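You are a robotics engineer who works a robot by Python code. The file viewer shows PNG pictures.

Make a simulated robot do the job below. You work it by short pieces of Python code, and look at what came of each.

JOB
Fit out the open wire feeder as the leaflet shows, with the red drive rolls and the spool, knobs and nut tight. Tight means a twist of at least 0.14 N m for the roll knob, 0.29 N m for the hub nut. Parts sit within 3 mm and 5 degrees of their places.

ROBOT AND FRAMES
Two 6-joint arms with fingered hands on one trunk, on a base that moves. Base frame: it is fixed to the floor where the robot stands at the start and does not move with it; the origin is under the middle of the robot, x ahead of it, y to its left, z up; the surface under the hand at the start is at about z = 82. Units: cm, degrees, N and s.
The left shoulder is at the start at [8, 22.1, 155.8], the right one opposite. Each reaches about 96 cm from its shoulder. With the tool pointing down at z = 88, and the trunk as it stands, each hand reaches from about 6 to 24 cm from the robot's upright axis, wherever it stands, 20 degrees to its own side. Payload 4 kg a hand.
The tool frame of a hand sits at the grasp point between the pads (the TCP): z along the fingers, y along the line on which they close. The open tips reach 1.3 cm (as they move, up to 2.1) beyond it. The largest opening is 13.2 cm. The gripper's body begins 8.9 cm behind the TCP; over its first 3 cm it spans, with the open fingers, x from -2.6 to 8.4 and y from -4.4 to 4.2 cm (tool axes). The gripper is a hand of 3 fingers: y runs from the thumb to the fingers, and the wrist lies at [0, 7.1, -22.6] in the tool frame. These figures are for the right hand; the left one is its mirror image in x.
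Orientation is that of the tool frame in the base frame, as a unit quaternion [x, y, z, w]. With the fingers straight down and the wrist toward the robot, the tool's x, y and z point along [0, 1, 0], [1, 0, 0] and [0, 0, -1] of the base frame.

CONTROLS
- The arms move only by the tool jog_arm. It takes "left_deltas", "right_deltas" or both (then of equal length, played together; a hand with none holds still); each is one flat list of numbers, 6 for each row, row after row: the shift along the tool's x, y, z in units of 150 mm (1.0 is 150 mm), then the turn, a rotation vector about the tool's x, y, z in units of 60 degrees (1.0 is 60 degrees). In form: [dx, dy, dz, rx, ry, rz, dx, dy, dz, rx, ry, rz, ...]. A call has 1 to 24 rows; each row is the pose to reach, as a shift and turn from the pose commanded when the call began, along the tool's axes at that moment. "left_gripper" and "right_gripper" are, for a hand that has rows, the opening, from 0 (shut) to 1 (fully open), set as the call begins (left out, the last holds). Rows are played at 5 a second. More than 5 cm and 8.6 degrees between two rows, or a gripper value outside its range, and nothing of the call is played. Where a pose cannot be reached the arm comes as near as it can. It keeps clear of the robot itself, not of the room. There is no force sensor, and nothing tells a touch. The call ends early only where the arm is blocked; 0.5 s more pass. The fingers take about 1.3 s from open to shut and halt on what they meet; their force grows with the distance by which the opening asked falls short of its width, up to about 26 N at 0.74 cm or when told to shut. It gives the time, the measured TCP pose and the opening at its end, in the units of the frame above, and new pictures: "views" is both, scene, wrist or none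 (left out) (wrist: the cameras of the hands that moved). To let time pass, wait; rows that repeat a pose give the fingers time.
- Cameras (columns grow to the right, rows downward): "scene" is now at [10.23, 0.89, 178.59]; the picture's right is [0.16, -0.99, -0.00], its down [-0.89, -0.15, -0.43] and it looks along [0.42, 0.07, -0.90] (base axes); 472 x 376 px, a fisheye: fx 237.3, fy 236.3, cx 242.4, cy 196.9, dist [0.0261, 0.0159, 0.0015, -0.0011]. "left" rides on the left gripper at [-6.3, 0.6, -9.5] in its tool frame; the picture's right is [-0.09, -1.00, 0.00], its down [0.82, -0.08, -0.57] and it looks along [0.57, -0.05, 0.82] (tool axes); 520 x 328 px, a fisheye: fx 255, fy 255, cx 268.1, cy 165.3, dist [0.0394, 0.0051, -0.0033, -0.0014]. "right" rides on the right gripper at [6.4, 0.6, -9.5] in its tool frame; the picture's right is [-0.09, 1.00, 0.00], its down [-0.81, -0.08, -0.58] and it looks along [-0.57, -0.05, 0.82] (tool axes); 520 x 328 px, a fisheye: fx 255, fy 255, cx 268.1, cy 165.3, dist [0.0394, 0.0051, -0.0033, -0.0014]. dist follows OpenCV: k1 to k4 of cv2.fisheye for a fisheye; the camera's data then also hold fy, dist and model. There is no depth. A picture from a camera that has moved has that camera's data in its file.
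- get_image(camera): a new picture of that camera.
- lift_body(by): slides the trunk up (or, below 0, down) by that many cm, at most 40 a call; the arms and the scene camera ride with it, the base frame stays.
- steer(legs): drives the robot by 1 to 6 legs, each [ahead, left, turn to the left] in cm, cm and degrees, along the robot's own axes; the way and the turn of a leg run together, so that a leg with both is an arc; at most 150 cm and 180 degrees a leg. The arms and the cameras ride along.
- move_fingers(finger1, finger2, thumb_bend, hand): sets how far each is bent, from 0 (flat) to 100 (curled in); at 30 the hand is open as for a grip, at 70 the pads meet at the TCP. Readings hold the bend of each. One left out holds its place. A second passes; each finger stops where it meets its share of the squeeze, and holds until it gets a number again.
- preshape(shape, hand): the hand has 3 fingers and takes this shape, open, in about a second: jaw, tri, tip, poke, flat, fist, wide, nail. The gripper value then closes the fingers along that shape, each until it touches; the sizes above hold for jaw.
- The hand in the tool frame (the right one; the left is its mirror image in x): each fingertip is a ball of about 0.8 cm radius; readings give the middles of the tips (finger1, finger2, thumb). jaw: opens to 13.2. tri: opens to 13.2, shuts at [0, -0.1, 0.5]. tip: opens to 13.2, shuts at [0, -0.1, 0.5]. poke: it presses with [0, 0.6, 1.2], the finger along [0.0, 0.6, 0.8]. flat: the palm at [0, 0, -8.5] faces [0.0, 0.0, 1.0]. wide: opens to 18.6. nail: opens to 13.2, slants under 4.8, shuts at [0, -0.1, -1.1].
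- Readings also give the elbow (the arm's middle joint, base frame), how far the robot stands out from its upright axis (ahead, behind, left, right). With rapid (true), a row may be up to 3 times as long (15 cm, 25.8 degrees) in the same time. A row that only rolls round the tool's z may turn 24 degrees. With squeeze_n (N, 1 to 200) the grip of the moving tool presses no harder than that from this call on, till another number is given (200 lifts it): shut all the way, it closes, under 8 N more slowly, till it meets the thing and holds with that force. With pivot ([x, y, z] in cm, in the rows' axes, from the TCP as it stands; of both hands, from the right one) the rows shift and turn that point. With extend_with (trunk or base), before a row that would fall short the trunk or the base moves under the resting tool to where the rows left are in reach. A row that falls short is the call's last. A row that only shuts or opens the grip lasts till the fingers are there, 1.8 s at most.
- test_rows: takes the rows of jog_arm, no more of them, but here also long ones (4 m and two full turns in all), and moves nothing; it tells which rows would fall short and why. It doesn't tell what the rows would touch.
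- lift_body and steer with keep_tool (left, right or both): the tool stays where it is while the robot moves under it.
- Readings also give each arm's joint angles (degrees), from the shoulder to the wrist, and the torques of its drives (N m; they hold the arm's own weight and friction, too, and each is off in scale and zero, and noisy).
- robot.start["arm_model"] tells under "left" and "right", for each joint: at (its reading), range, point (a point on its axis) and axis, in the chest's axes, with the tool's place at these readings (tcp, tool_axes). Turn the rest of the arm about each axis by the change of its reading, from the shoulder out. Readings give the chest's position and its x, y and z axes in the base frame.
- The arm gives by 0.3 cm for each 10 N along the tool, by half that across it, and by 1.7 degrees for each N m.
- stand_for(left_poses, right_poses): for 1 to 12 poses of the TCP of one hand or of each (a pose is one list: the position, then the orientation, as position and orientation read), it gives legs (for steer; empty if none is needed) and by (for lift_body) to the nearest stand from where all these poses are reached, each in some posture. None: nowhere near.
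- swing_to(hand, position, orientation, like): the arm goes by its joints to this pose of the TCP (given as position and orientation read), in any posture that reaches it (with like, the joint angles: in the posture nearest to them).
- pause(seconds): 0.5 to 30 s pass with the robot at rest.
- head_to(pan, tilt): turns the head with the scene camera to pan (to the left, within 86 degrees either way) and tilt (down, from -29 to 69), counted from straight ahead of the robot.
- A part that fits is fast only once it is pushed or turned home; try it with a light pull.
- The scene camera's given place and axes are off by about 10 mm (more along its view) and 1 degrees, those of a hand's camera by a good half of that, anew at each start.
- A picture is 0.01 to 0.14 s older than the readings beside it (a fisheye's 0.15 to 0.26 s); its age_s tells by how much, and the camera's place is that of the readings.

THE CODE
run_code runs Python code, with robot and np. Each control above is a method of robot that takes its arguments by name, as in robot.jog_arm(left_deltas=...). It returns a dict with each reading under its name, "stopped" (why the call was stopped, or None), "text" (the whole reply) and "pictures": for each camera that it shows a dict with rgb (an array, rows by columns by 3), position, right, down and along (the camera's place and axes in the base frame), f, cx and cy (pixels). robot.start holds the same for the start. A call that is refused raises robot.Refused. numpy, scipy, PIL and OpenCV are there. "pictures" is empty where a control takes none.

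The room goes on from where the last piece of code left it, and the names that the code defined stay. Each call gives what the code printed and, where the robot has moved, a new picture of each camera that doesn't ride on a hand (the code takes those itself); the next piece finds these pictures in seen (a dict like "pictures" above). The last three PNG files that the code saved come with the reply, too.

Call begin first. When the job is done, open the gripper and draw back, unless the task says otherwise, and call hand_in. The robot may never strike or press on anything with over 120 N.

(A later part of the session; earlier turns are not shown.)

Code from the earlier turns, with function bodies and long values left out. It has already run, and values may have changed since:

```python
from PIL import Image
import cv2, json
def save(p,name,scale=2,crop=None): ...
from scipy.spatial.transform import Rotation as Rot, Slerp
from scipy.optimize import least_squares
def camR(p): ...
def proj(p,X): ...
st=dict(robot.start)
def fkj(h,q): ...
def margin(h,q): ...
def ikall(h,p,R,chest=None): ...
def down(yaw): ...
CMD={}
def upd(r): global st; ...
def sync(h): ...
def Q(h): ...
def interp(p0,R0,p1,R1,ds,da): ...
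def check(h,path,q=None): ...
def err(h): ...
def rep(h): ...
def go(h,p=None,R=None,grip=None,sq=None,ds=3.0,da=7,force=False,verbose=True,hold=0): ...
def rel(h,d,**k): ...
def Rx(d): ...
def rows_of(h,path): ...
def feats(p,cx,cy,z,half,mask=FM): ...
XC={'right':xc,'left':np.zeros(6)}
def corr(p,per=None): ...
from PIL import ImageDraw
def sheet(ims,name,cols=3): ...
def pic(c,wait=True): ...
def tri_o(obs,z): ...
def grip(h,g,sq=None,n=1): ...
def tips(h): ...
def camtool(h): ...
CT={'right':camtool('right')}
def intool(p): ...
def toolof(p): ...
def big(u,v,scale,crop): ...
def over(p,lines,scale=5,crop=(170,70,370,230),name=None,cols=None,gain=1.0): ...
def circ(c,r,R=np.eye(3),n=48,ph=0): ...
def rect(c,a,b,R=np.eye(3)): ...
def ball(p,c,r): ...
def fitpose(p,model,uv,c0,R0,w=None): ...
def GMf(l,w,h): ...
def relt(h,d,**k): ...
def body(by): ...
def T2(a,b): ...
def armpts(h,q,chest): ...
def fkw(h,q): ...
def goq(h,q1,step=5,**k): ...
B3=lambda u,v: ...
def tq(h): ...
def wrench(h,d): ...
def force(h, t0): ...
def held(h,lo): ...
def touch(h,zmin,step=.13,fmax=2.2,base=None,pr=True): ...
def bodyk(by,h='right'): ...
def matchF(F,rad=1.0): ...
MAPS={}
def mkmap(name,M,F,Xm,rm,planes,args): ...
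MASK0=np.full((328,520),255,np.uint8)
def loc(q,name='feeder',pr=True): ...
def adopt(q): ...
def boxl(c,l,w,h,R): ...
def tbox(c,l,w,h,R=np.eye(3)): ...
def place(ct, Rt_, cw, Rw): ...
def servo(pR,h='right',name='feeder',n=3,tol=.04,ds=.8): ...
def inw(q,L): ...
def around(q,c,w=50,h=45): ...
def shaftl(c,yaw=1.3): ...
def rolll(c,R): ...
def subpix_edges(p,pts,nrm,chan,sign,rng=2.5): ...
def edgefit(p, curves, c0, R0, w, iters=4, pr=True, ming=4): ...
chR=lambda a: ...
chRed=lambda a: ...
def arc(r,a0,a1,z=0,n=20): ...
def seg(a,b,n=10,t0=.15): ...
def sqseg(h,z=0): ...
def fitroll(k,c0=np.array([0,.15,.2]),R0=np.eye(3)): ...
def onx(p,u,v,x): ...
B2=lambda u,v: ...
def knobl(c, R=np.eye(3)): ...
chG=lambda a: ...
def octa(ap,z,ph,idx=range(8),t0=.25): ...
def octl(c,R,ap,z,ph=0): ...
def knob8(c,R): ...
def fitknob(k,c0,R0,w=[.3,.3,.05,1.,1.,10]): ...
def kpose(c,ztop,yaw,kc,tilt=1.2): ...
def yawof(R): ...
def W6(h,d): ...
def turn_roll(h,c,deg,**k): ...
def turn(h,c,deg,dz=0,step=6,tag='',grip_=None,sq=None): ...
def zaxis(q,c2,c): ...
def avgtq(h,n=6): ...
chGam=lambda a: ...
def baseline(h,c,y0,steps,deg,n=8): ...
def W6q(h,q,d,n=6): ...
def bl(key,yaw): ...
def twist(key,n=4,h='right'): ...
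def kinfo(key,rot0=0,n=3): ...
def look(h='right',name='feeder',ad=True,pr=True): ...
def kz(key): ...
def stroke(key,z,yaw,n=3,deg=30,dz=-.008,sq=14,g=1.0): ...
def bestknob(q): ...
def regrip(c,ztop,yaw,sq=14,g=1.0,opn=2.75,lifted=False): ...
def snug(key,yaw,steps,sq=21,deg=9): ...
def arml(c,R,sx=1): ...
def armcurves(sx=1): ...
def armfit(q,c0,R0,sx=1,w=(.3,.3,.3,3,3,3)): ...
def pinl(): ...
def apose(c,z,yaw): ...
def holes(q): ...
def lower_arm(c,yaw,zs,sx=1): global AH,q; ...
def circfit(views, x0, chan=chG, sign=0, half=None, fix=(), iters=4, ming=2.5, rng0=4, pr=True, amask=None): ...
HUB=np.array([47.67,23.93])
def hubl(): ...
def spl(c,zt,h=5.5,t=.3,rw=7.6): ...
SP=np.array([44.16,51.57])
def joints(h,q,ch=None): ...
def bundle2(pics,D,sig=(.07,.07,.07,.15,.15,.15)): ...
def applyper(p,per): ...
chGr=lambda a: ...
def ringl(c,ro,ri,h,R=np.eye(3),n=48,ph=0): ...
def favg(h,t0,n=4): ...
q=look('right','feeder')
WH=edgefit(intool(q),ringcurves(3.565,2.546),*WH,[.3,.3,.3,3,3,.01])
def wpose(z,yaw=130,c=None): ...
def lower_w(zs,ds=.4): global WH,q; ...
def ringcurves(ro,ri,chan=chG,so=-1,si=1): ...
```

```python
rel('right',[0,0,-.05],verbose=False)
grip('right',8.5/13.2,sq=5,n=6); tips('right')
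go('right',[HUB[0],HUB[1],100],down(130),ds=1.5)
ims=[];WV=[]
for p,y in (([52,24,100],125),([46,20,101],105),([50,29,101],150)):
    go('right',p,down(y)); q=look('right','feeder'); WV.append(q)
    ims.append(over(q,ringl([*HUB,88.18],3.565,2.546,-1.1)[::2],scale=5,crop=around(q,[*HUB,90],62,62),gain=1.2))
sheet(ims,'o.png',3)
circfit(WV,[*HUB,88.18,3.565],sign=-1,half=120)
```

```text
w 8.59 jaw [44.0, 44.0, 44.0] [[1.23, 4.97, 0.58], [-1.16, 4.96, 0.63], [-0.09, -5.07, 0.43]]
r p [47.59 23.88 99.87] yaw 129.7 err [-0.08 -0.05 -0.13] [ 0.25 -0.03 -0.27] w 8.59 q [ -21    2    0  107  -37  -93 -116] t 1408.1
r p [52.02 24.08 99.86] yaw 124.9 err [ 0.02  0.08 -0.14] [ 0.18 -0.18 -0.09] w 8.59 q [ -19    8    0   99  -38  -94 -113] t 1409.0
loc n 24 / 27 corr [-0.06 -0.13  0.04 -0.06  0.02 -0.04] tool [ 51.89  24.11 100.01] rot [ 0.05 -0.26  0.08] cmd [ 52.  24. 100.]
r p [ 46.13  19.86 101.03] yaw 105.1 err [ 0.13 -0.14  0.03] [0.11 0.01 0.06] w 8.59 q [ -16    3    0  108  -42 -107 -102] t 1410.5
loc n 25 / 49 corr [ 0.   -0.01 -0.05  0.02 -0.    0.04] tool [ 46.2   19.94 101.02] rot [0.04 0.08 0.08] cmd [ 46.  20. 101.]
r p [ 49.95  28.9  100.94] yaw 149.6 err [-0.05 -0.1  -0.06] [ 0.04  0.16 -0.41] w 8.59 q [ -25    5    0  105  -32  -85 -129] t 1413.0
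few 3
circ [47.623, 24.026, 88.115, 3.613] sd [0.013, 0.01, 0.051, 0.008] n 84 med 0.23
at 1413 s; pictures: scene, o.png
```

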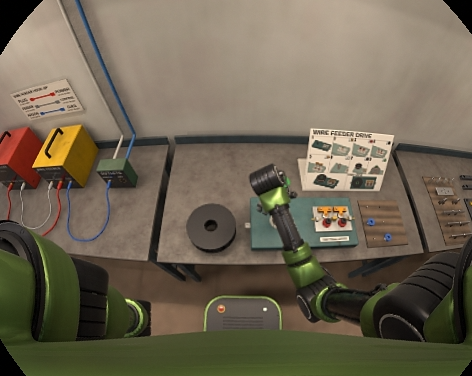

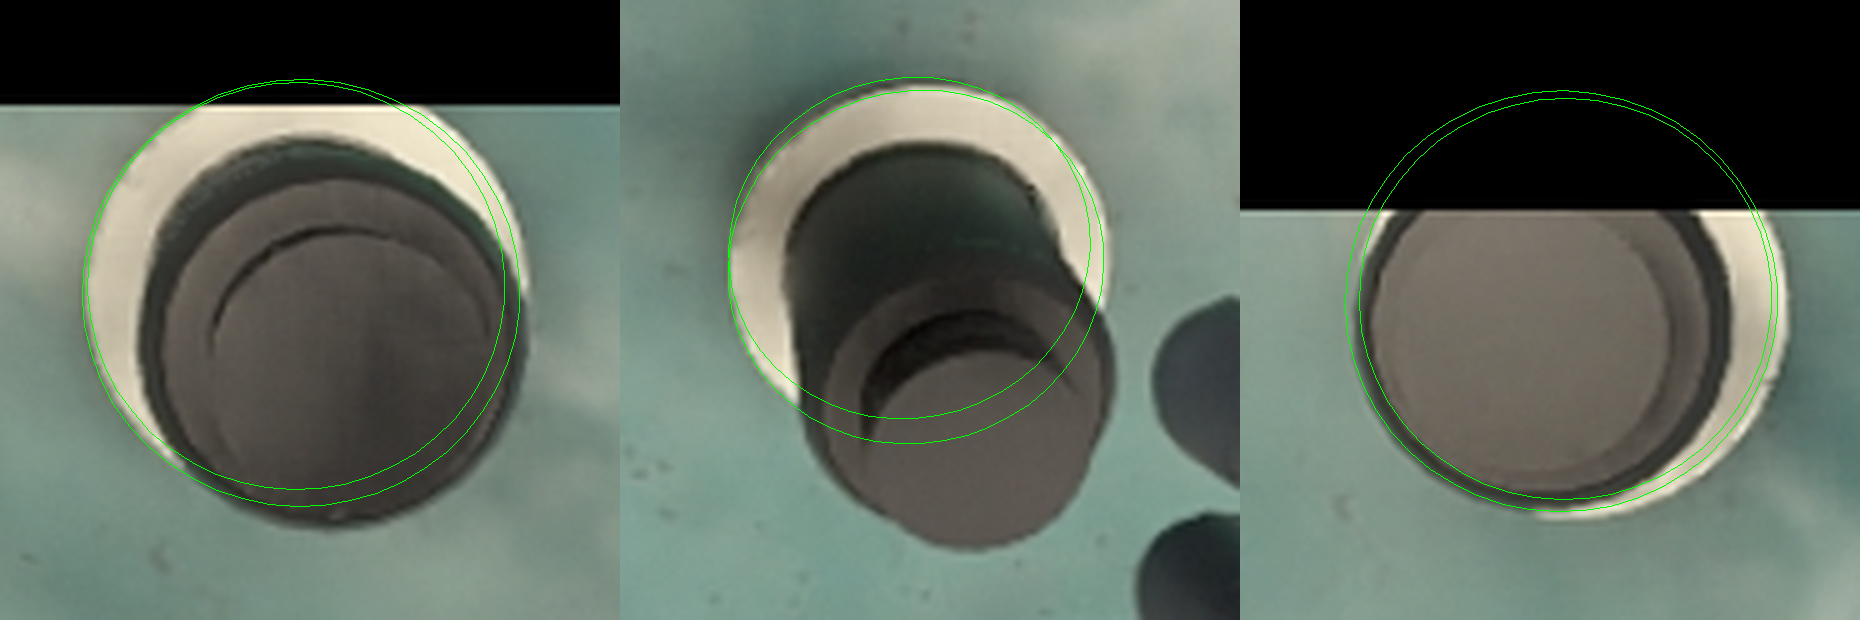

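```python
go('right',[48,28,106],down(130))
def sideview(q,x0,res=40,ys=(-7,7),zs=(-9,2.5)):
    p=intool(q); Y=ys[0]+(np.arange(int((ys[1]-ys[0])*res))+.5)/res; Z=zs[0]+(np.arange(int((zs[1]-zs[0])*res))+.5)/res
    ZZ,YY=np.meshgrid(Z,Y,indexing='ij'); uv=proj(p,np.c_[np.full(YY.size,x0),YY.ravel(),ZZ.ravel()]).reshape(YY.shape+(2,)).astype(np.float32)
    im=cv2.remap(q['rgb'],uv[...,0],uv[...,1],cv2.INTER_CUBIC); I=Image.fromarray((255*(im/255.)**.7).astype(np.uint8)); d=ImageDraw.Draw(I,'RGBA')
    for y in range(int(ys[0]),int(ys[1])+1): d.line([((y-ys[0])*res,0),((y-ys[0])*res,I.height)],fill=(0,255,255,70)); d.text(((y-ys[0])*res+2,2),str(y),fill=(255,0,0,255))
    for z in range(int(zs[0]),int(zs[1])+1): d.line([(0,(z-zs[0])*res),(I.width,(z-zs[0])*res)],fill=(0,255,255,70)); d.text((2,(z-zs[0])*res+2),str(z),fill=(255,0,0,255))
    return I
ims=[]
for w in (4,0.6):
    grip('right',w/13.2,sq=20,n=5); tips('right'); q=look('right',None,ad=False)
    ims+=[sideview(q,0),sideview(q,1.2)]
sheet(ims,'o.png',2)
RR=lambda th:Rx(th)@down(90); RL=lambda th:Rx(-th)@down(270)
print(st['chest position'])
for th in (40,50):
  for c in ([44.16,51.57,89],[44.16,51.57,103],[47.67,23.93,103],[47.67,23.93,93.5]):
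    for h,R,s in (('right',RR(th),-1),('left',RL(th),1)):
        print(th,c,h,[(np.round(o).astype(int).tolist(),round(margin(h,o))) for o in ikall(h,np.array(c)+[0,9*s,0],R)][:2])
```

```text
r p [ 47.89  28.03 106.23] yaw 130.2 err [-0.11  0.03  0.23] [ 0.23 -0.28  0.24] w 8.59 q [ -26    7    0  112  -40 -103 -119] t 1414.6
w 3.99 jaw [58.0, 58.0, 58.0] [[1.16, 2.65, 0.51], [-1.19, 2.76, 0.5], [-0.04, -2.94, 0.35]]
w 0.59 jaw [68.0, 68.0, 68.0] [[1.19, 1.14, 0.47], [-1.28, 1.11, 0.52], [0.05, -1.17, 0.44]]
[-0.89, 37.66, 152.37]
40 [44.16, 51.57, 89] right [([-25, 5, 0, 83, 0, -89, -65], 26), ([-25, 5, 0, 83, -180, 89, 115], -16)]
40 [44.16, 51.57, 89] left [([14, 1, 0, 88, 0, -89, -105], 26), ([14, 1, 0, 88, 180, 89, 75], -16)]
40 [44.16, 51.57, 103] right [([-25, 7, 0, 105, 0, -112, -65], 3), ([-25, 7, 0, 105, -180, 112, 115], -16)]
40 [44.16, 51.57, 103] left [([14, 3, 0, 110, 0, -113, -105], 2), ([14, 3, 0, 110, 180, 113, 75], -16)]
40 [47.67, 23.93, 103] right [([14, 8, 0, 104, 0, -111, -104], 4), ([14, 8, 0, 104, -180, 111, 76], -16)]
40 [47.67, 23.93, 103] left [([-24, 12, 0, 98, 0, -110, -67], 5), ([-24, 12, 0, 98, 180, 110, 114], -16)]
40 [47.67, 23.93, 93.5] right [([14, 6, 0, 90, 0, -96, -104], 19), ([14, 6, 0, 90, -180, 96, 76], -16)]
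40 [47.67, 23.93, 93.5] left [([-24, 10, 0, 85, 0, -95, -67], 20), ([-24, 10, 0, 85, 180, 95, 114], -16)]
50 [44.16, 51.57, 89] right [([-21, 4, 0, 82, 10, -82, -70], 33), ([-21, 4, 0, 82, -170, 82, 110], -6)]
50 [44.16, 51.57, 89] left [([20, 3, 0, 82, 9, -89, -110], 26), ([20, 3, 0, 82, -171, 89, 70], -7)]
50 [44.16, 51.57, 103] right [([-20, 4, 0, 105, 10, -105, -66], 10), ([-20, 4, 0, 105, -170, 105, 114], -6)]
50 [44.16, 51.57, 103] left [([19, 4, 0, 105, 10, -112, -106], 3), ([19, 4, 0, 105, -170, 112, 74], -6)]
50 [47.67, 23.93, 103] right [([19, 9, 0, 99, 10, -111, -105], 4), ([19, 9, 0, 99, -170, 111, 75], -6)]
50 [47.67, 23.93, 103] left [([-19, 9, 0, 99, 10, -105, -68], 10), ([-19, 9, 0, 99, -170, 105, 112], -6)]
50 [47.67, 23.93, 93.5] right [([18, 8, 0, 85, 10, -95, -108], 20), ([18, 8, 0, 85, -170, 95, 72], -6)]
50 [47.67, 23.93, 93.5] left [([-19, 8, 0, 84, 9, -89, -71], 26), ([-19, 8, 0, 84, -171, 89, 109], -7)]
at 1420 s; pictures: scene, o.png
```

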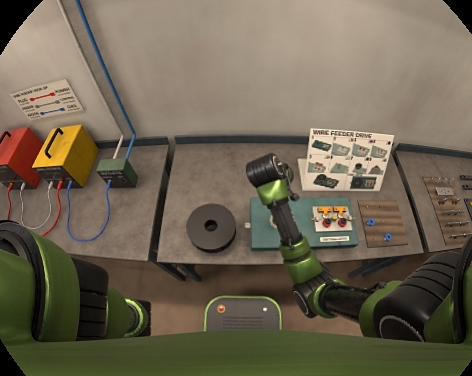

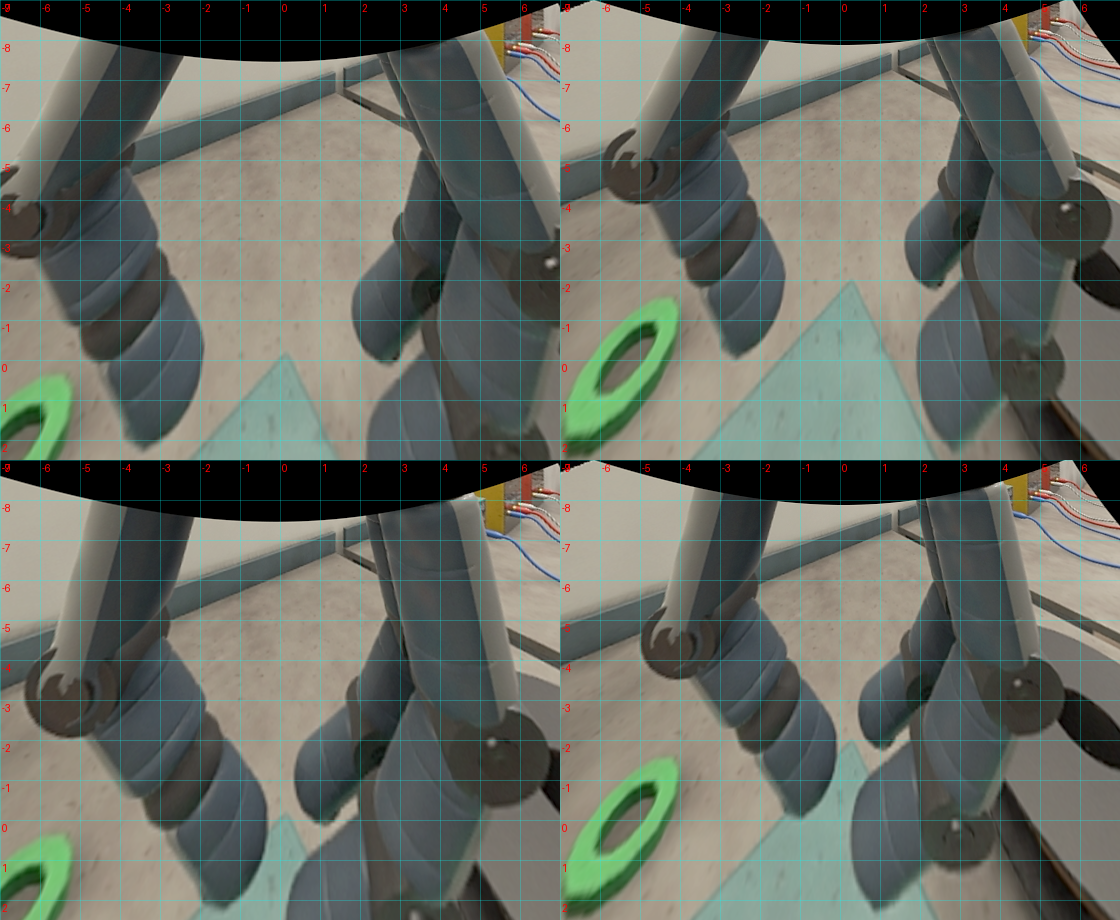

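```python
body(6); print(st['chest position'],st['trunk travel left (down, up)'])
TH=45
pl=np.array([44.16,66,103]); o=ikall('left',pl,RL(TH)); print(o, Q('left'))
q0=Q('left'); q1=o[0]
for s_ in np.linspace(0,1,7): 
    qq=q0+(q1-q0)*s_; print(fkw('left',qq)[0], joints('left',qq)[[2,4]].round().tolist())
```

```text
[-0.95, 37.63, 158.25] [-83.6, 0.4]
[array([  24.27,    4.93,    0.  ,   95.93,    4.5 , -102.96, -113.53]), array([  24.26,    4.93,    0.  ,   95.94, -175.5 ,  102.96,   66.48])] [ 95.3   5.3   0.  100.1   0.3 -70.5  -0.4]
[  0.86 120.71 113.81] [[6.0, 67.0, 121.0], [3.0, 101.0, 127.0]]
[ 16.43 118.34 111.13] [[7.0, 67.0, 121.0], [11.0, 101.0, 126.0]]
[ 30.02 111.28 108.44] [[9.0, 67.0, 121.0], [19.0, 99.0, 126.0]]
[ 40.04 100.69 106.05] [[10.0, 66.0, 121.0], [27.0, 96.0, 125.0]]
[ 45.57  88.35 104.26] [[11.0, 65.0, 121.0], [34.0, 91.0, 125.0]]
[ 46.64  76.23 103.23] [[12.0, 64.0, 121.0], [40.0, 84.0, 124.0]]
[ 44.16  66.   103.  ] [[13.0, 63.0, 121.0], [44.0, 77.0, 124.0]]
at 1421 s; pictures: scene
```

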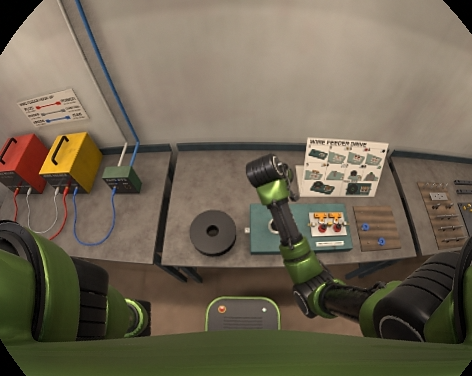

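```python
go('right',[45,2,104],down(105))
sync('left'); goq('left',q1,step=4)
l=pic('left'); save(l,'l.png',2); tips('left')
```

```text
r p [ 44.96   1.89 104.18] yaw 105.1 err [-0.04 -0.11  0.18] [-0.26  0.2   0.06] w 0.59 q [  11   -2    0  108  -36  -87 -120] t 1423.7
l p [ 44.14  65.59 103.13] yaw 270.1 err [-0.05 -0.34  0.08] [0.31 0.05 0.11] w 13.19 q [  24    4    0   98    4 -103 -114] t 1432.8
w 13.19 jaw [30.0, 30.0, 30.0] [[-1.13, 7.45, 0.52], [1.17, 7.41, 0.53], [0.03, -7.49, 0.43]]
at 1433 s; pictures: scene, l.png
```

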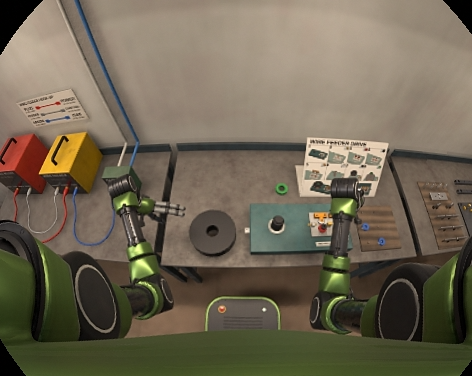

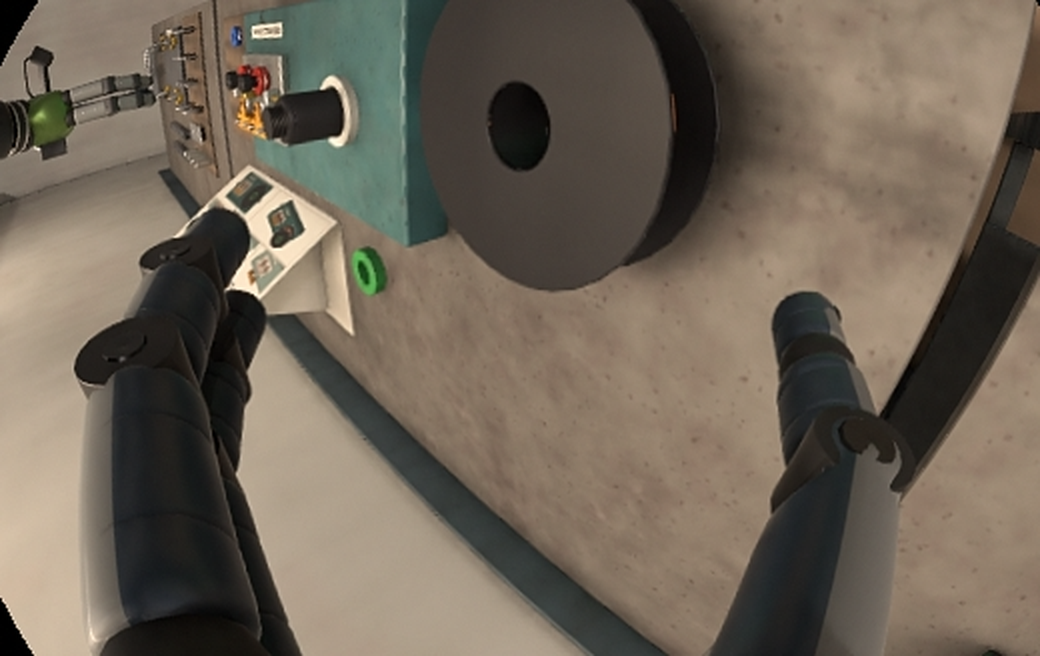

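```python
go('right',[45,-8,104],down(105))
LC=[]
for p,R in (([47,40,103],RL(45)),([47,30,104],RL(35)),([43,25,104],down(255)),([50,27,103],down(235)),([48,31,102],down(210)),([52,34,101],RL(20))):
    try:
        go('left',p,R); LC.append(pic('left'))
    except Exception as e: print(e)
MASKL=np.zeros_like(MASK0); MASKL[:,17:]=MASK0[:,::-1][:,:503]
sheet([over(q,hubl(),scale=1.25,crop=(0,0,520,328)) for q in LC]+[Image.fromarray(MASKL)],'o.png',3)
```

```text
r p [ 44.88  -8.13 104.32] yaw 105.1 err [-0.12 -0.13  0.32] [-0.1  -0.13  0.06] w 0.59 q [  25    3    0  103  -30  -79 -132] t 1435.2
l p [ 46.69  39.72 102.9 ] yaw 269.8 err [-0.31 -0.28 -0.1 ] [ 0.08  0.12 -0.3 ] w 13.19 q [ -13    4    0   97    5 -100  -77] t 1438.1
l p [ 46.63  29.65 103.93] yaw 269.8 err [-0.37 -0.35 -0.07] [ 0.2   0.04 -0.25] w 13.19 q [ -30   12    0   92   -5 -106  -62] t 1439.8
path bad margin -2.7 jump 5.6 q [ -50.48   25.26    0.     71.97  -36.31 -117.75  -66.19]
l p [ 49.67  26.71 102.85] yaw 234.6 err [-0.33 -0.29 -0.15] [-0.04  0.25 -0.38] w 13.19 q [ -45   26    0   69  -40 -100  -86] t 1442.4
l p [ 47.66  30.64 101.98] yaw 209.7 err [-0.34 -0.36 -0.02] [ 0.1  -0.06 -0.26] w 13.19 q [ -44   14    0   85  -38  -86 -109] t 1444.3
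l p [ 51.77  33.59 100.76] yaw 269.9 err [-0.23 -0.41 -0.24] [ 0.3  -0.02 -0.11] w 13.19 q [ -29   20    0   76  -18 -106  -65] t 1447.0
at 1447 s; pictures: scene, o.png
```

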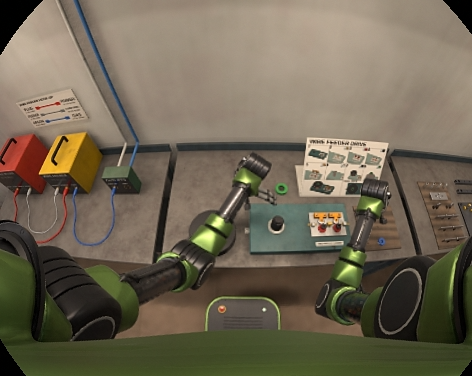

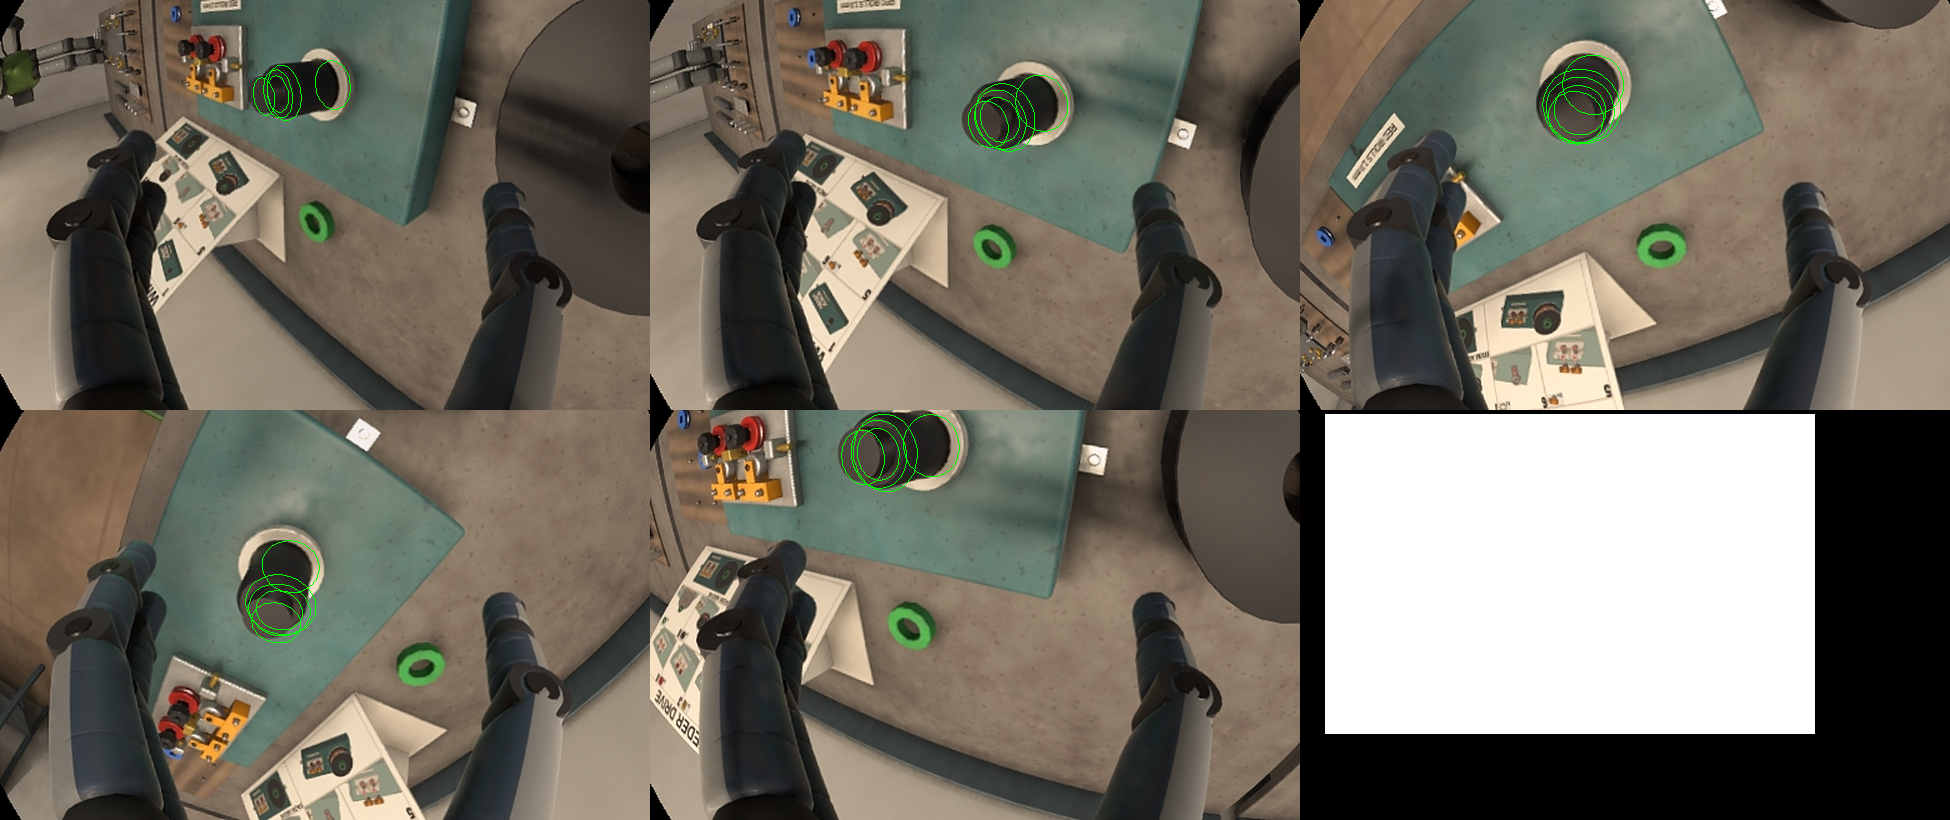

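```python
def mapmatch(q,name):
    W,Dm,args=MAPS[name]; w,uv,d=feats(q,*args,mask=MASK0)
    if len(w)<3: return np.zeros((0,3)),np.zeros((0,2))
    um=proj(q,W); Dd=np.sqrt(np.maximum((d**2).sum(1)[:,None]+(Dm**2).sum(1)[None]-2*d@Dm.T,0))
    Dd[np.linalg.norm(uv[:,None]-um[None],axis=2)>10]=1000; Xs=[];us=[]
    for a in range(len(d)):
        k=np.where(Dd[a]<min(240,Dd[a].min()*1.3+10))[0]
        if len(k): Xs.append(np.median(W[k],0)); us.append(uv[a])
    return np.array(Xs).reshape(-1,3),np.array(us).reshape(-1,2)
XC['left']=np.zeros(6)
for it in range(2):
    MM=[]
    for p in LC:
        a,b=mapmatch(corr(p),'feeder'); c,d=mapmatch(corr(p),'table'); MM.append((np.vstack([a,c]),np.vstack([b,d])))
    x=np.r_[XC['left'],np.zeros(6*len(LC))]
    for c_ in (3,1,.5):
        def f(x):
            XC['left']=x[:6]; out=[]
            for k,(p,(X_,u_)) in enumerate(zip(LC,MM)):
                e=proj(corr(p,x[6+6*k:12+6*k]),X_)-u_; n=np.linalg.norm(e,axis=1)+1e-9; out.append((e*(np.sqrt(np.log1p((n/c_)**2))/n)[:,None]).ravel())
            return np.r_[np.concatenate(out),(x[6:].reshape(-1,6)/[.07,.07,.07,.12,.12,.12]).ravel(),x[:6]/.6]
        s=least_squares(f,x); x=s.x
    XC['left']=x[:6].copy()
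    print(np.round(x[:6],3),np.sqrt(np.diag(np.linalg.inv(s.jac.T@s.jac)))[:6],[(int((np.linalg.norm(proj(corr(p,x[6+6*k:12+6*k]),MM[k][0])-MM[k][1],axis=1)<.8).sum()),len(MM[k][0])) for k,p in enumerate(LC)]); print(x[6:].reshape(-1,6))
# camera in tool
os_=[];Rs=[]
for p in LC:
    c=corr(p); t,Rt=p['tool']; os_.append(Rt.T@(c['position']-t)); Rs.append(Rt.T@camR(c))
CT['left']=(np.mean(os_,0),Rot.from_matrix(Rs).mean().as_matrix()); print(CT['left'],np.std(os_,0),CT['right'][0])
q=look('left','feeder')
sheet([over(corr(p),hubl(),scale=4,crop=around(p,[*HUB,92],60,50)) for p in LC[:4]],'o.png',4)
```

```text
[ 0.35  0.53 -0.07  0.56  0.38  0.48] [0.06 0.07 0.04 0.1  0.09 0.07] [(4, 6), (26, 31), (92, 119), (16, 18), (30, 30)]
[[ 0.02 -0.02  0.04 -0.08 -0.04  0.01]
 [-0.06 -0.    0.02  0.    0.02 -0.09]
 [-0.04  0.04  0.01  0.09 -0.03 -0.08]
 [ 0.13  0.02 -0.03  0.05 -0.07  0.13]
 [ 0.05 -0.06  0.02 -0.08 -0.03  0.04]]
[ 0.36  0.51 -0.05  0.55  0.36  0.46] [0.06 0.07 0.04 0.1  0.09 0.07] [(9, 11), (22, 26), (87, 117), (15, 17), (28, 28)]
[[ 0.02 -0.04  0.03 -0.1  -0.03  0.02]
 [-0.06  0.    0.02  0.01  0.01 -0.1 ]
 [-0.04  0.04  0.01  0.09 -0.03 -0.09]
 [ 0.13  0.02 -0.03  0.05 -0.08  0.14]
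 [ 0.04 -0.06  0.03 -0.08 -0.03  0.03]]
(array([-6.04,  0.17, -9.87]), array([[-0.09,  0.82,  0.56],
       [-1.  , -0.07, -0.06],
       [-0.01, -0.57,  0.82]])) [0.08 0.09 0.08] [ 6.23  0.88 -9.64]
loc n 11 / 11 corr [ 0.08 -0.07  0.04 -0.04 -0.03  0.05] tool [ 51.76  33.67 100.91] rot [ 0.14  0.01 -0.24] cmd [ 52.  34. 101.]
at 1448 s; pictures: scene, o.png
```

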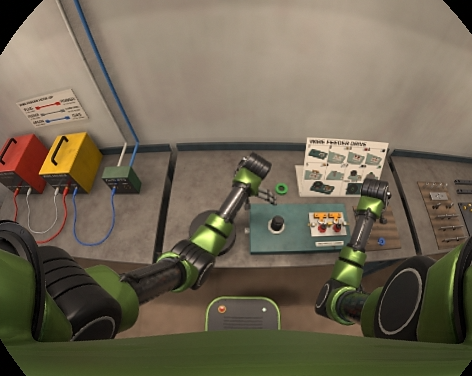

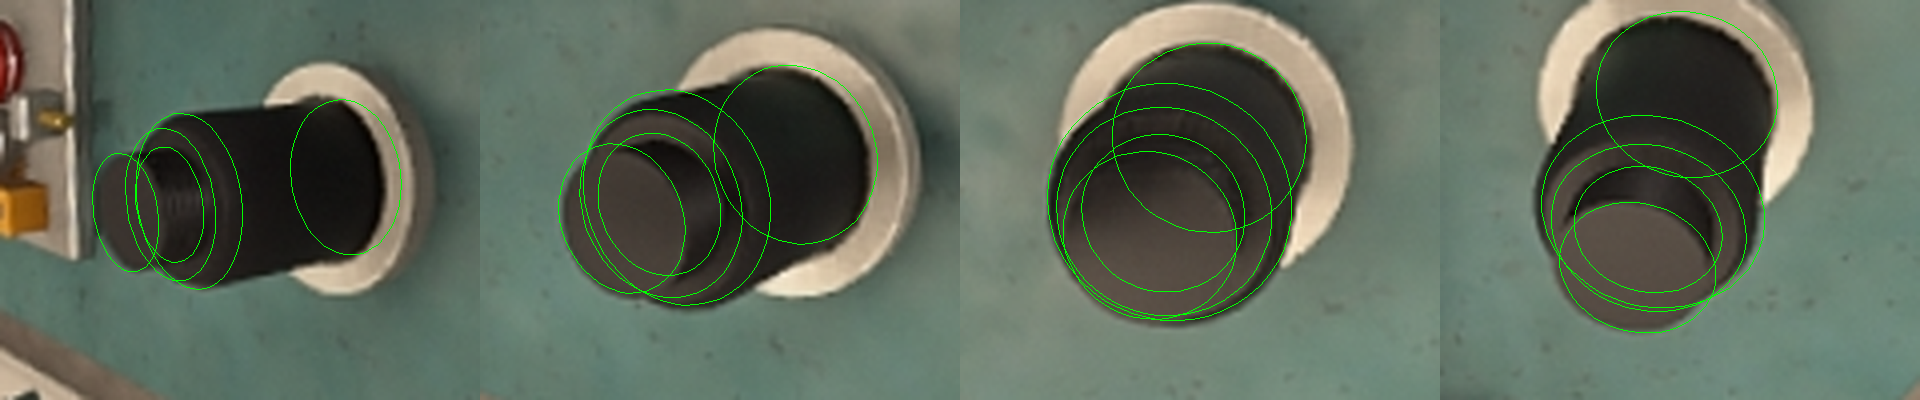

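```python
def play2(pr,pl,gr=None,gl=None,sq=None,verbose=True):
    r=None
    for i in range(0,len(pr),24):
        a,b=pr[i:i+24],pl[i:i+24]; kw=dict(right_deltas=rows_of('right',a),left_deltas=rows_of('left',b))
        if i==0 and gr is not None: kw['right_gripper']=float(gr)
        if i==0 and gl is not None: kw['left_gripper']=float(gl)
        if sq is not None: kw['squeeze_n']=sq
        r=upd(robot.jog_arm(**kw)); CMD['right']=(a[-1][0].copy(),a[-1][1].copy()); CMD['left']=(b[-1][0].copy(),b[-1][1].copy())
        extra=[l for l in r['text'].split('\n') if l.split(':')[0] not in st]
        if extra: print('TEXT',extra)
        bad=any(np.linalg.norm(err(h)[0])>2 or np.linalg.norm(err(h)[1])>6 for h in('right','left'))
        if r['stopped'] or bad:
            rep('right'); rep('left'); sync('right'); sync('left'); raise Exception('STOPPED %s'%r['stopped'])
    if verbose: rep('right'); rep('left')
    return r
def go2(tr,tl,gr=None,gl=None,sq=None,ds=2,da=5,verbose=True,ease=False,hold=0):
    T={'right':tr,'left':tl}; n=max(len(interp(*CMD[h],np.array(T[h][0],float),T[h][1],ds,da)) for h in T); P={}
    s=np.arange(1,n+1)/n
    if ease: n=int(n*1.5)+1; s=np.arange(1,n+1)/n; s=s*s*(3-2*s)
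    for h in T:
        p0,R0=CMD[h]; p1=np.array(T[h][0],float); rv=Rot.from_matrix(R0.T@T[h][1]).as_rotvec()
        P[h]=[(p0+(p1-p0)*k,R0@Rot.from_rotvec(rv*k).as_matrix()) for k in s]; P[h]+=[P[h][-1]]*hold
        mn,mj,qq=check(h,P[h])
        if mn<2 or mj>35: raise Exception('path bad %s %.1f %.1f %s'%(h,mn,mj,qq))
    return play2(P['right'],P['left'],gr,gl,sq,verbose)
def rel2(d,dl=None,**k):
    dl=d if dl is None else dl
    return go2((CMD['right'][0]+d,CMD['right'][1]),(CMD['left'][0]+dl,CMD['left'][1]),**k)
def grip2(w,sq=None,n=3): return play2([CMD['right']]*n,[CMD['left']]*n,w/13.2,w/13.2,sq,False)
def sposes(c,u,z): return (np.array([c[0],c[1]-10+u,z]),RR(TH)),(np.array([c[0],c[1]+10-u,z]),RL(TH))
go('left',[47,45,103],RL(45),grip=3.5/13.2,sq=20)
go('left',[44.16,62.5,100],RL(45))
go('right',[44.2,20,104],RR(20),grip=3.5/13.2,sq=20)
go('right',[44.16,40.6,101],RR(45))
sync('left'); sync('right')
go2(*sposes(SP,-.6,93))
qr=look('right',None); ql=look('left',None); tips('right'); tips('left')
cols=[(0,255,0),(255,255,0),(0,255,0),(0,255,255),(255,0,255),(255,0,0),(255,0,255)]
sheet([over(q,spl(SP,89.2)[:5],scale=1.9,crop=(0,0,520,328),gain=1.5,cols=cols) for q in (ql,qr)],'o.png',2)
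```

```text
l p [ 46.99  45.09 103.06] yaw 269.9 err [-0.01  0.09  0.06] [-0.03 -0.11  0.04] w 4.47 q [  -5    3    0   98    5 -101  -84] t 1449.5
l p [ 44.1   62.48 100.11] yaw 269.9 err [-0.06 -0.02  0.11] [-0.03 -0.04 -0.11] w 3.57 q [  20    2    0   94    5  -98 -110] t 1451.4
r p [ 44.14  19.96 104.25] yaw 89.6 err [-0.06 -0.04  0.25] [-0.3   0.06 -0.34] w 3.51 q [  -5   -1    0  109  -21 -109  -91] t 1454.1
r p [ 44.12  40.54 101.13] yaw 89.8 err [-0.04 -0.06  0.13] [-0.23  0.15 -0.06] w 3.51 q [-21   2   0  96   5 -97 -68] t 1456.4
r p [44.08 40.96 93.05] yaw 90.1 err [-0.08 -0.01  0.05] [-0.33 -0.11 -0.04] w 3.51 q [-22   3   0  81   4 -83 -69] t 1458.6
l p [44.22 61.84 93.09] yaw 269.9 err [ 0.06 -0.33  0.09] [-0.03 -0.04 -0.11] w 3.57 q [  19    3    0   82    5  -86 -110] t 1458.6
w 3.51 jaw [59.0, 59.0, 59.0] [[1.27, 2.65, 0.56], [-1.19, 2.49, 0.52], [-0.02, -2.75, 0.4]]
w 3.57 jaw [60.0, 60.0, 59.0] [[-1.16, 2.48, 0.47], [1.21, 2.42, 0.52], [-0.03, -2.57, 0.44]]
at 1460 s; pictures: scene, o.png
```

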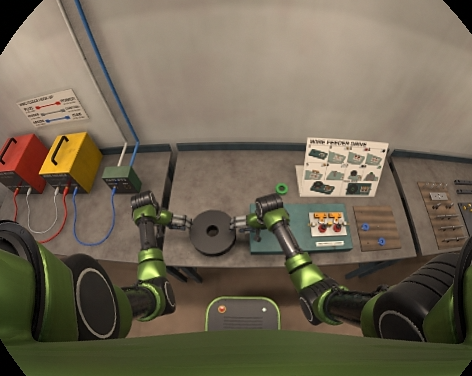

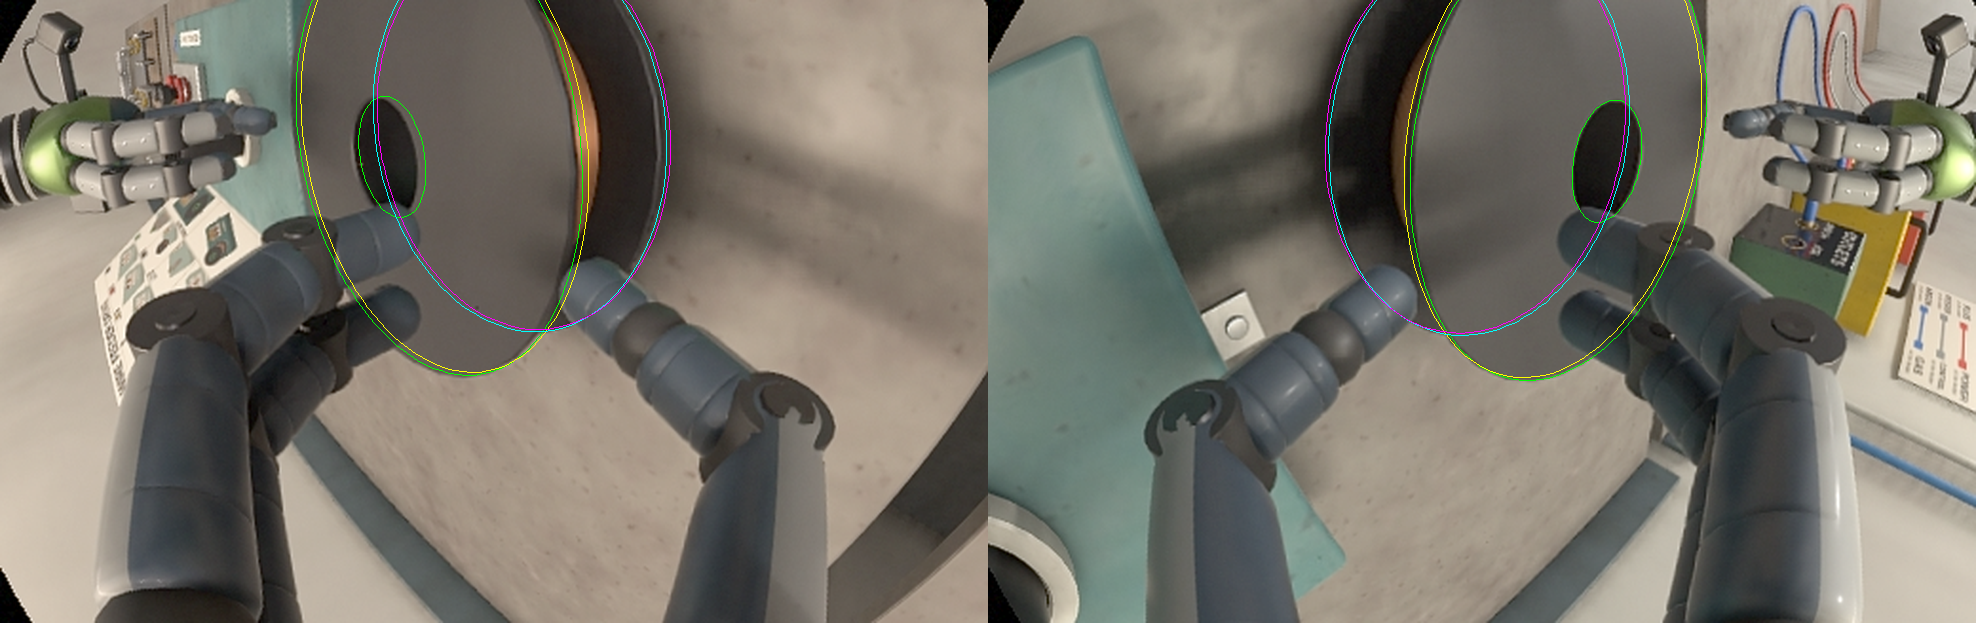

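```python
def spoolcurves(h):
    s=1 if h=='right' else -1; M=np.array([1,s,1])
    C=[(arc(10,15,130,0,40)*M,chGam,0),(arc(2.65,0,354,0,40)*M,chGam,1),(arc(10,-135,-50,0,30)*M,chGam,-1)]
    return C
def sfit(q,c0,R0,w=(.3,.3,.3,1.5,1.5,.01),pr=True): return edgefit(q,spoolcurves(q['cam']),np.array(c0,float),R0,list(w),pr=pr,ming=2.5)
for q in (qr,ql): sfit(q,[*SP,89.2],np.eye(3),w=(.3,.3,.3,.1,.1,.01))
def favg2(t0,n=3):
    T={'right':[],'left':[]}
    for i in range(n):
        upd(robot.pause(seconds=.5))
        for h in T: T[h].append(tq(h))
    T={h:np.mean(T[h],0) for h in T}
    if t0 is None: return T
    out={}
    for h in T:
        _,_,J,_=fkj(h,Q(h)); A=J[:3].T/100; w=np.array([.3,.3,.2,.08,.06,.05]); out[h]=np.round(-np.linalg.lstsq(A/w[:,None],(T[h]-t0[h])/w,rcond=None)[0],1)
    return out
go2(*sposes(SP,-.6,89.25),ds=.8)
T0=favg2(None)
qr=look('right',None); ql=look('left',None)
for q in (qr,ql): sfit(q,[*SP,89.2],np.eye(3),w=(.3,.3,.3,.1,.1,.01))
sheet([over(q,spl(SP,89.2)[:5],scale=1.9,crop=(0,0,520,328),gain=1.5,cols=cols) for q in (ql,qr)],'o.png',2)
```

```text
edgefit c [44.246, 51.717, 89.111] rot [0.07 0.03 0.  ] n 102 med 0.34
edgefit c [44.222, 51.586, 89.562] rot [ 0.01  0.07 -0.  ] n 100 med 0.56
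r p [44.34 40.8  89.34] yaw 90.1 err [ 0.18 -0.17  0.09] [ 0.28 -0.11 -0.04] w 3.51 q [-21   5   0  73   5 -76 -70] t 1461.0
l p [44.21 62.32 89.13] yaw 270.5 err [ 0.05  0.15 -0.12] [-0.18  0.13  0.32] w 3.57 q [  20    5    0   73    5  -80 -111] t 1461.0
edgefit c [44.213, 51.294, 89.392] rot [-0.04 -0.03 -0.  ] n 105 med 0.46
edgefit c [44.28, 51.659, 89.457] rot [-0.05 -0.01 -0.  ] n 101 med 0.42
at 1464 s; pictures: scene, o.png
```

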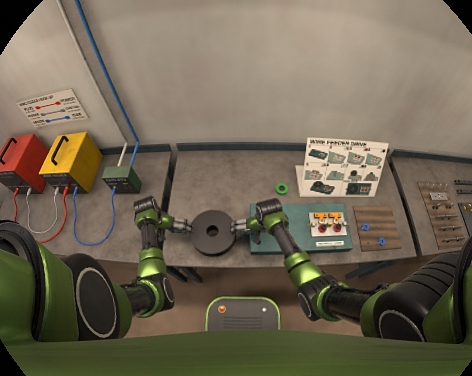

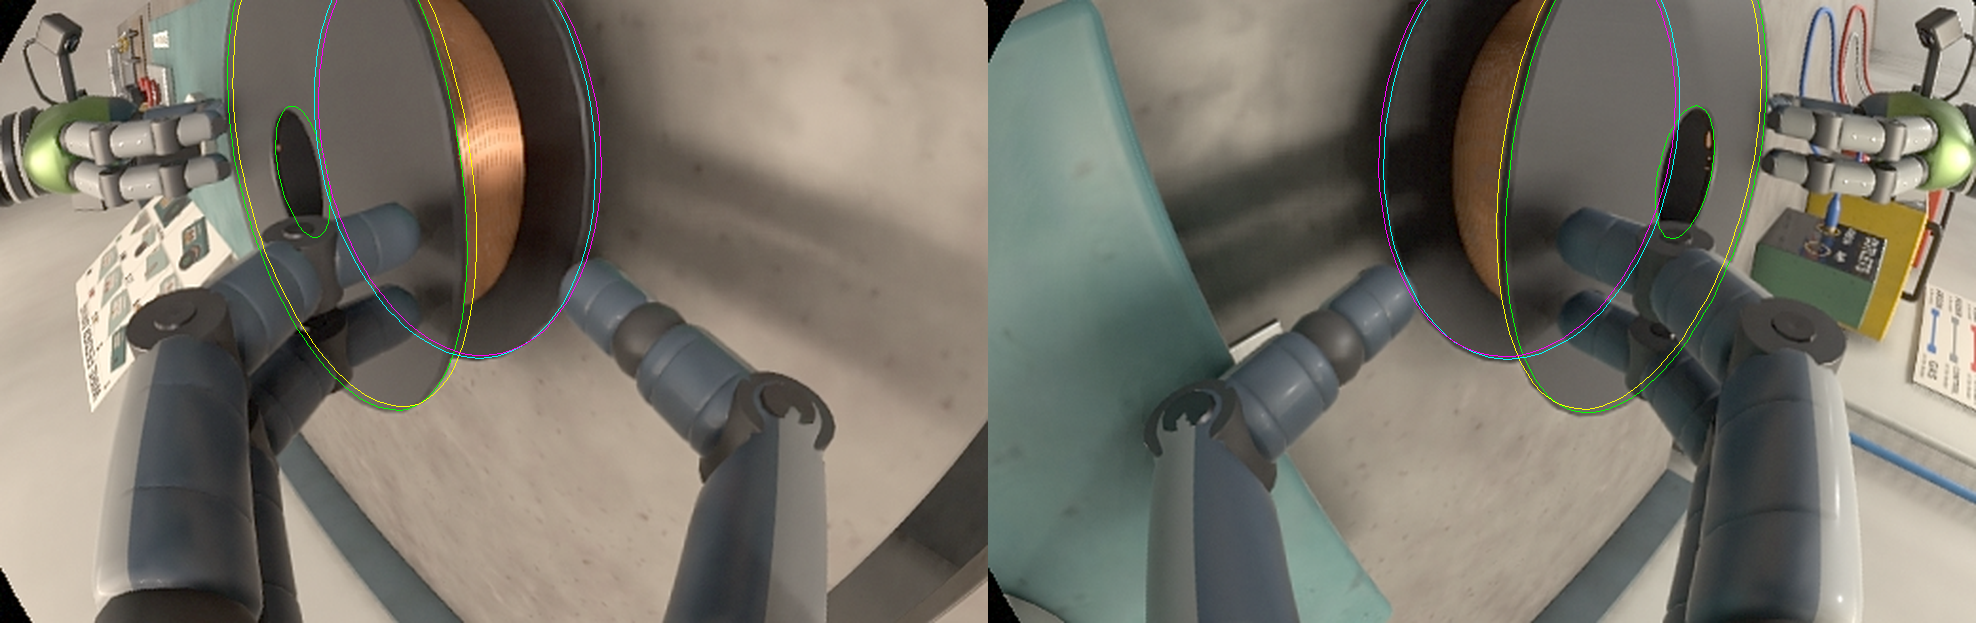

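```python
SP=np.array([44.2,51.57])
go2(*sposes(SP,.8,89.3),ds=.5,verbose=False); print(favg2(T0))
go2(*sposes(SP,1.95,89.3),ds=.4); print(favg2(T0))
qr=look('right',None); ql=look('left',None); tips('right'); tips('left')
for q in (qr,ql): sfit(q,[*SP,89.3],np.eye(3),w=(.3,.3,.3,.1,.1,.01))
sheet([over(q,spl(SP,89.25)[:5],scale=1.9,crop=(0,0,520,328),gain=1.5,cols=cols) for q in (ql,qr)],'o.png',2)
```

```text
{'right': array([ 0.2,  0.8, -1.6]), 'left': array([ 0. ,  0.4, -0.2])}
r p [44.14 43.51 89.37] yaw 90.1 err [-0.06 -0.01  0.07] [ 0.18 -0.11 -0.04] w 3.51 q [-25   7   0  71   5 -75 -66] t 1467.2
l p [44.14 59.6  89.3 ] yaw 270.0 err [-0.06 -0.02  0.  ] [-0.18  0.17 -0.19] w 3.57 q [  16    3    0   75    5  -80 -108] t 1467.2
{'right': array([ 0.5, -0. , -0.9]), 'left': array([ 0.3,  0.1, -0.3])}
w 3.51 jaw [59.0, 59.0, 59.0] [[1.27, 2.65, 0.56], [-1.19, 2.49, 0.52], [-0.02, -2.75, 0.4]]
w 3.57 jaw [60.0, 60.0, 59.0] [[-1.16, 2.48, 0.47], [1.21, 2.42, 0.52], [-0.03, -2.57, 0.44]]
edgefit c [44.227, 51.702, 89.5] rot [0.15 0.09 0.  ] n 100 med 0.47
edgefit c [44.261, 51.556, 89.511] rot [ 0.01  0.13 -0.  ] n 90 med 0.52
at 1470 s; pictures: scene, o.png
```

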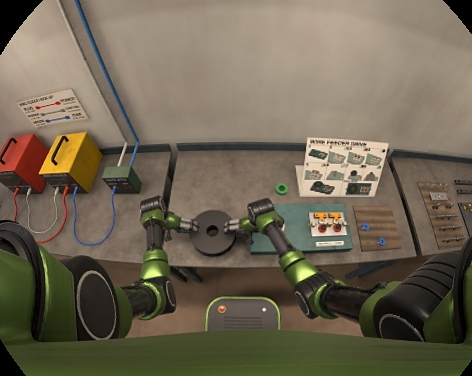

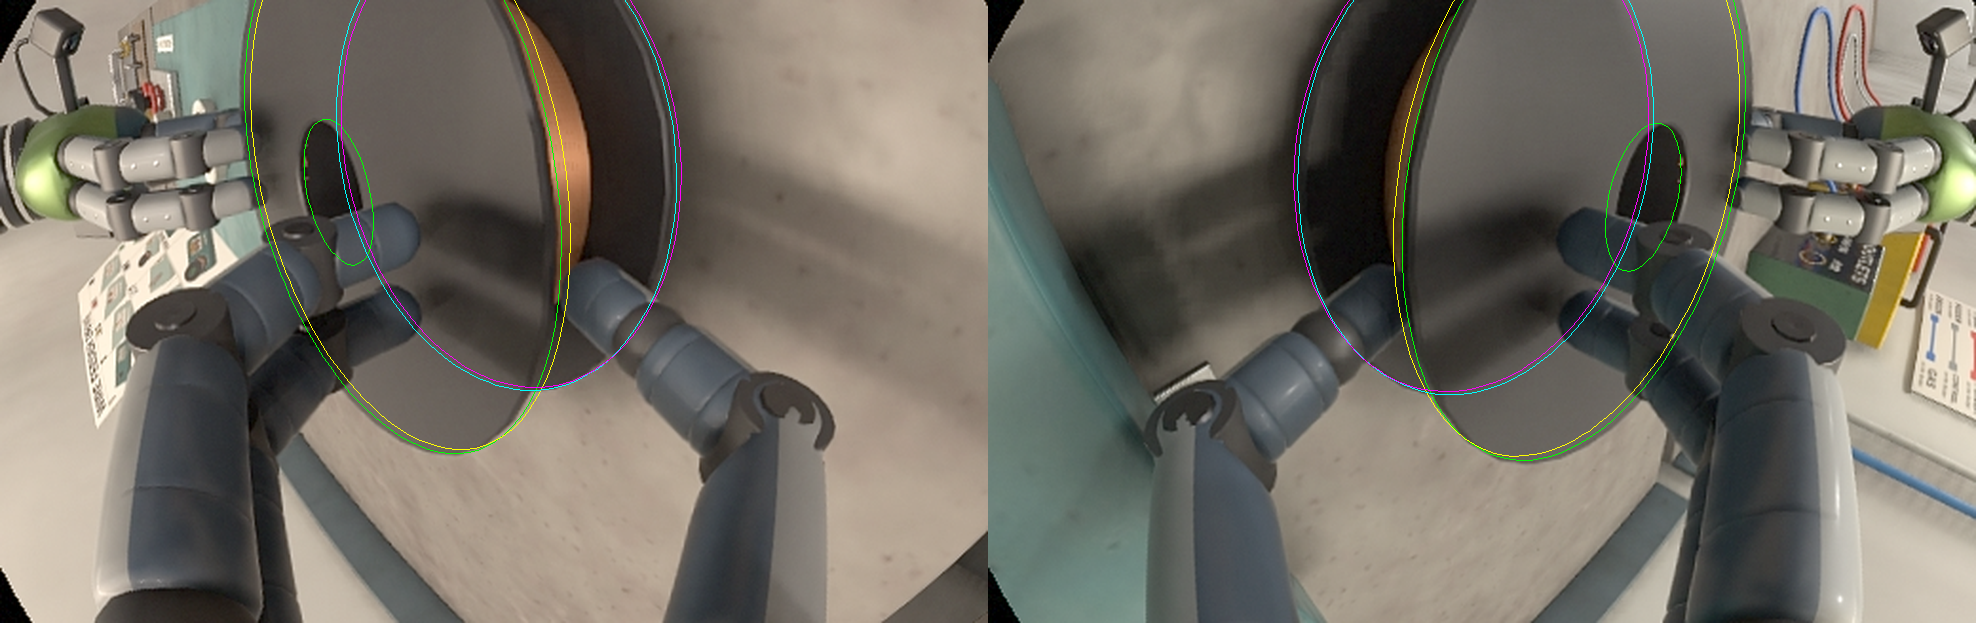

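```python
go2(*sposes(SP,2.25,89.35),ds=.4,verbose=False); T0=favg2(None,4)
grip2(2.4,sq=8,n=3); print(favg2(T0)); tips('right'); tips('left')
grip2(0.6,sq=8,n=6); print(favg2(T0)); tips('right'); tips('left')
qr=look('right',None,ad=False); ql=look('left',None,ad=False)
for q in (qr,ql): sfit(q,[*SP,89.4],np.eye(3),w=(.3,.3,.3,.5,.5,.01))
sheet([over(q,spl(SP,89.4)[:5],scale=1.9,crop=(0,0,520,328),gain=1.5,cols=cols) for q in (ql,qr)],'o.png',2)
```

```text
{'right': array([ 0.1, -0.3,  0.5]), 'left': array([ 0.2,  0. , -0.9])}
w 2.34 jaw [63.0, 63.0, 63.0] [[1.17, 2.05, 0.52], [-1.22, 2.06, 0.52], [-0.01, -2.09, 0.37]]
w 2.28 jaw [63.0, 63.0, 63.0] [[-1.24, 1.97, 0.67], [1.21, 2.01, 0.58], [-0.04, -2.1, 0.42]]
{'right': array([-0.3,  3.8,  1.4]), 'left': array([ 0.2, -3.5,  1.7])}
w 1.64 jaw [64.0, 65.0, 66.0] [[1.21, 1.69, 0.61], [-1.17, 1.68, 0.51], [-0.03, -1.41, 0.39]]
w 1.56 jaw [65.0, 65.0, 66.0] [[-1.17, 1.61, 0.55], [1.2, 1.62, 0.46], [0.0, -1.44, 0.25]]
edgefit c [44.154, 51.649, 89.308] rot [0.13 0.22 0.  ] n 102 med 0.43
edgefit c [44.308, 51.484, 89.378] rot [-0.28  0.01 -0.  ] n 101 med 0.5
at 1480 s; pictures: scene, o.png
```

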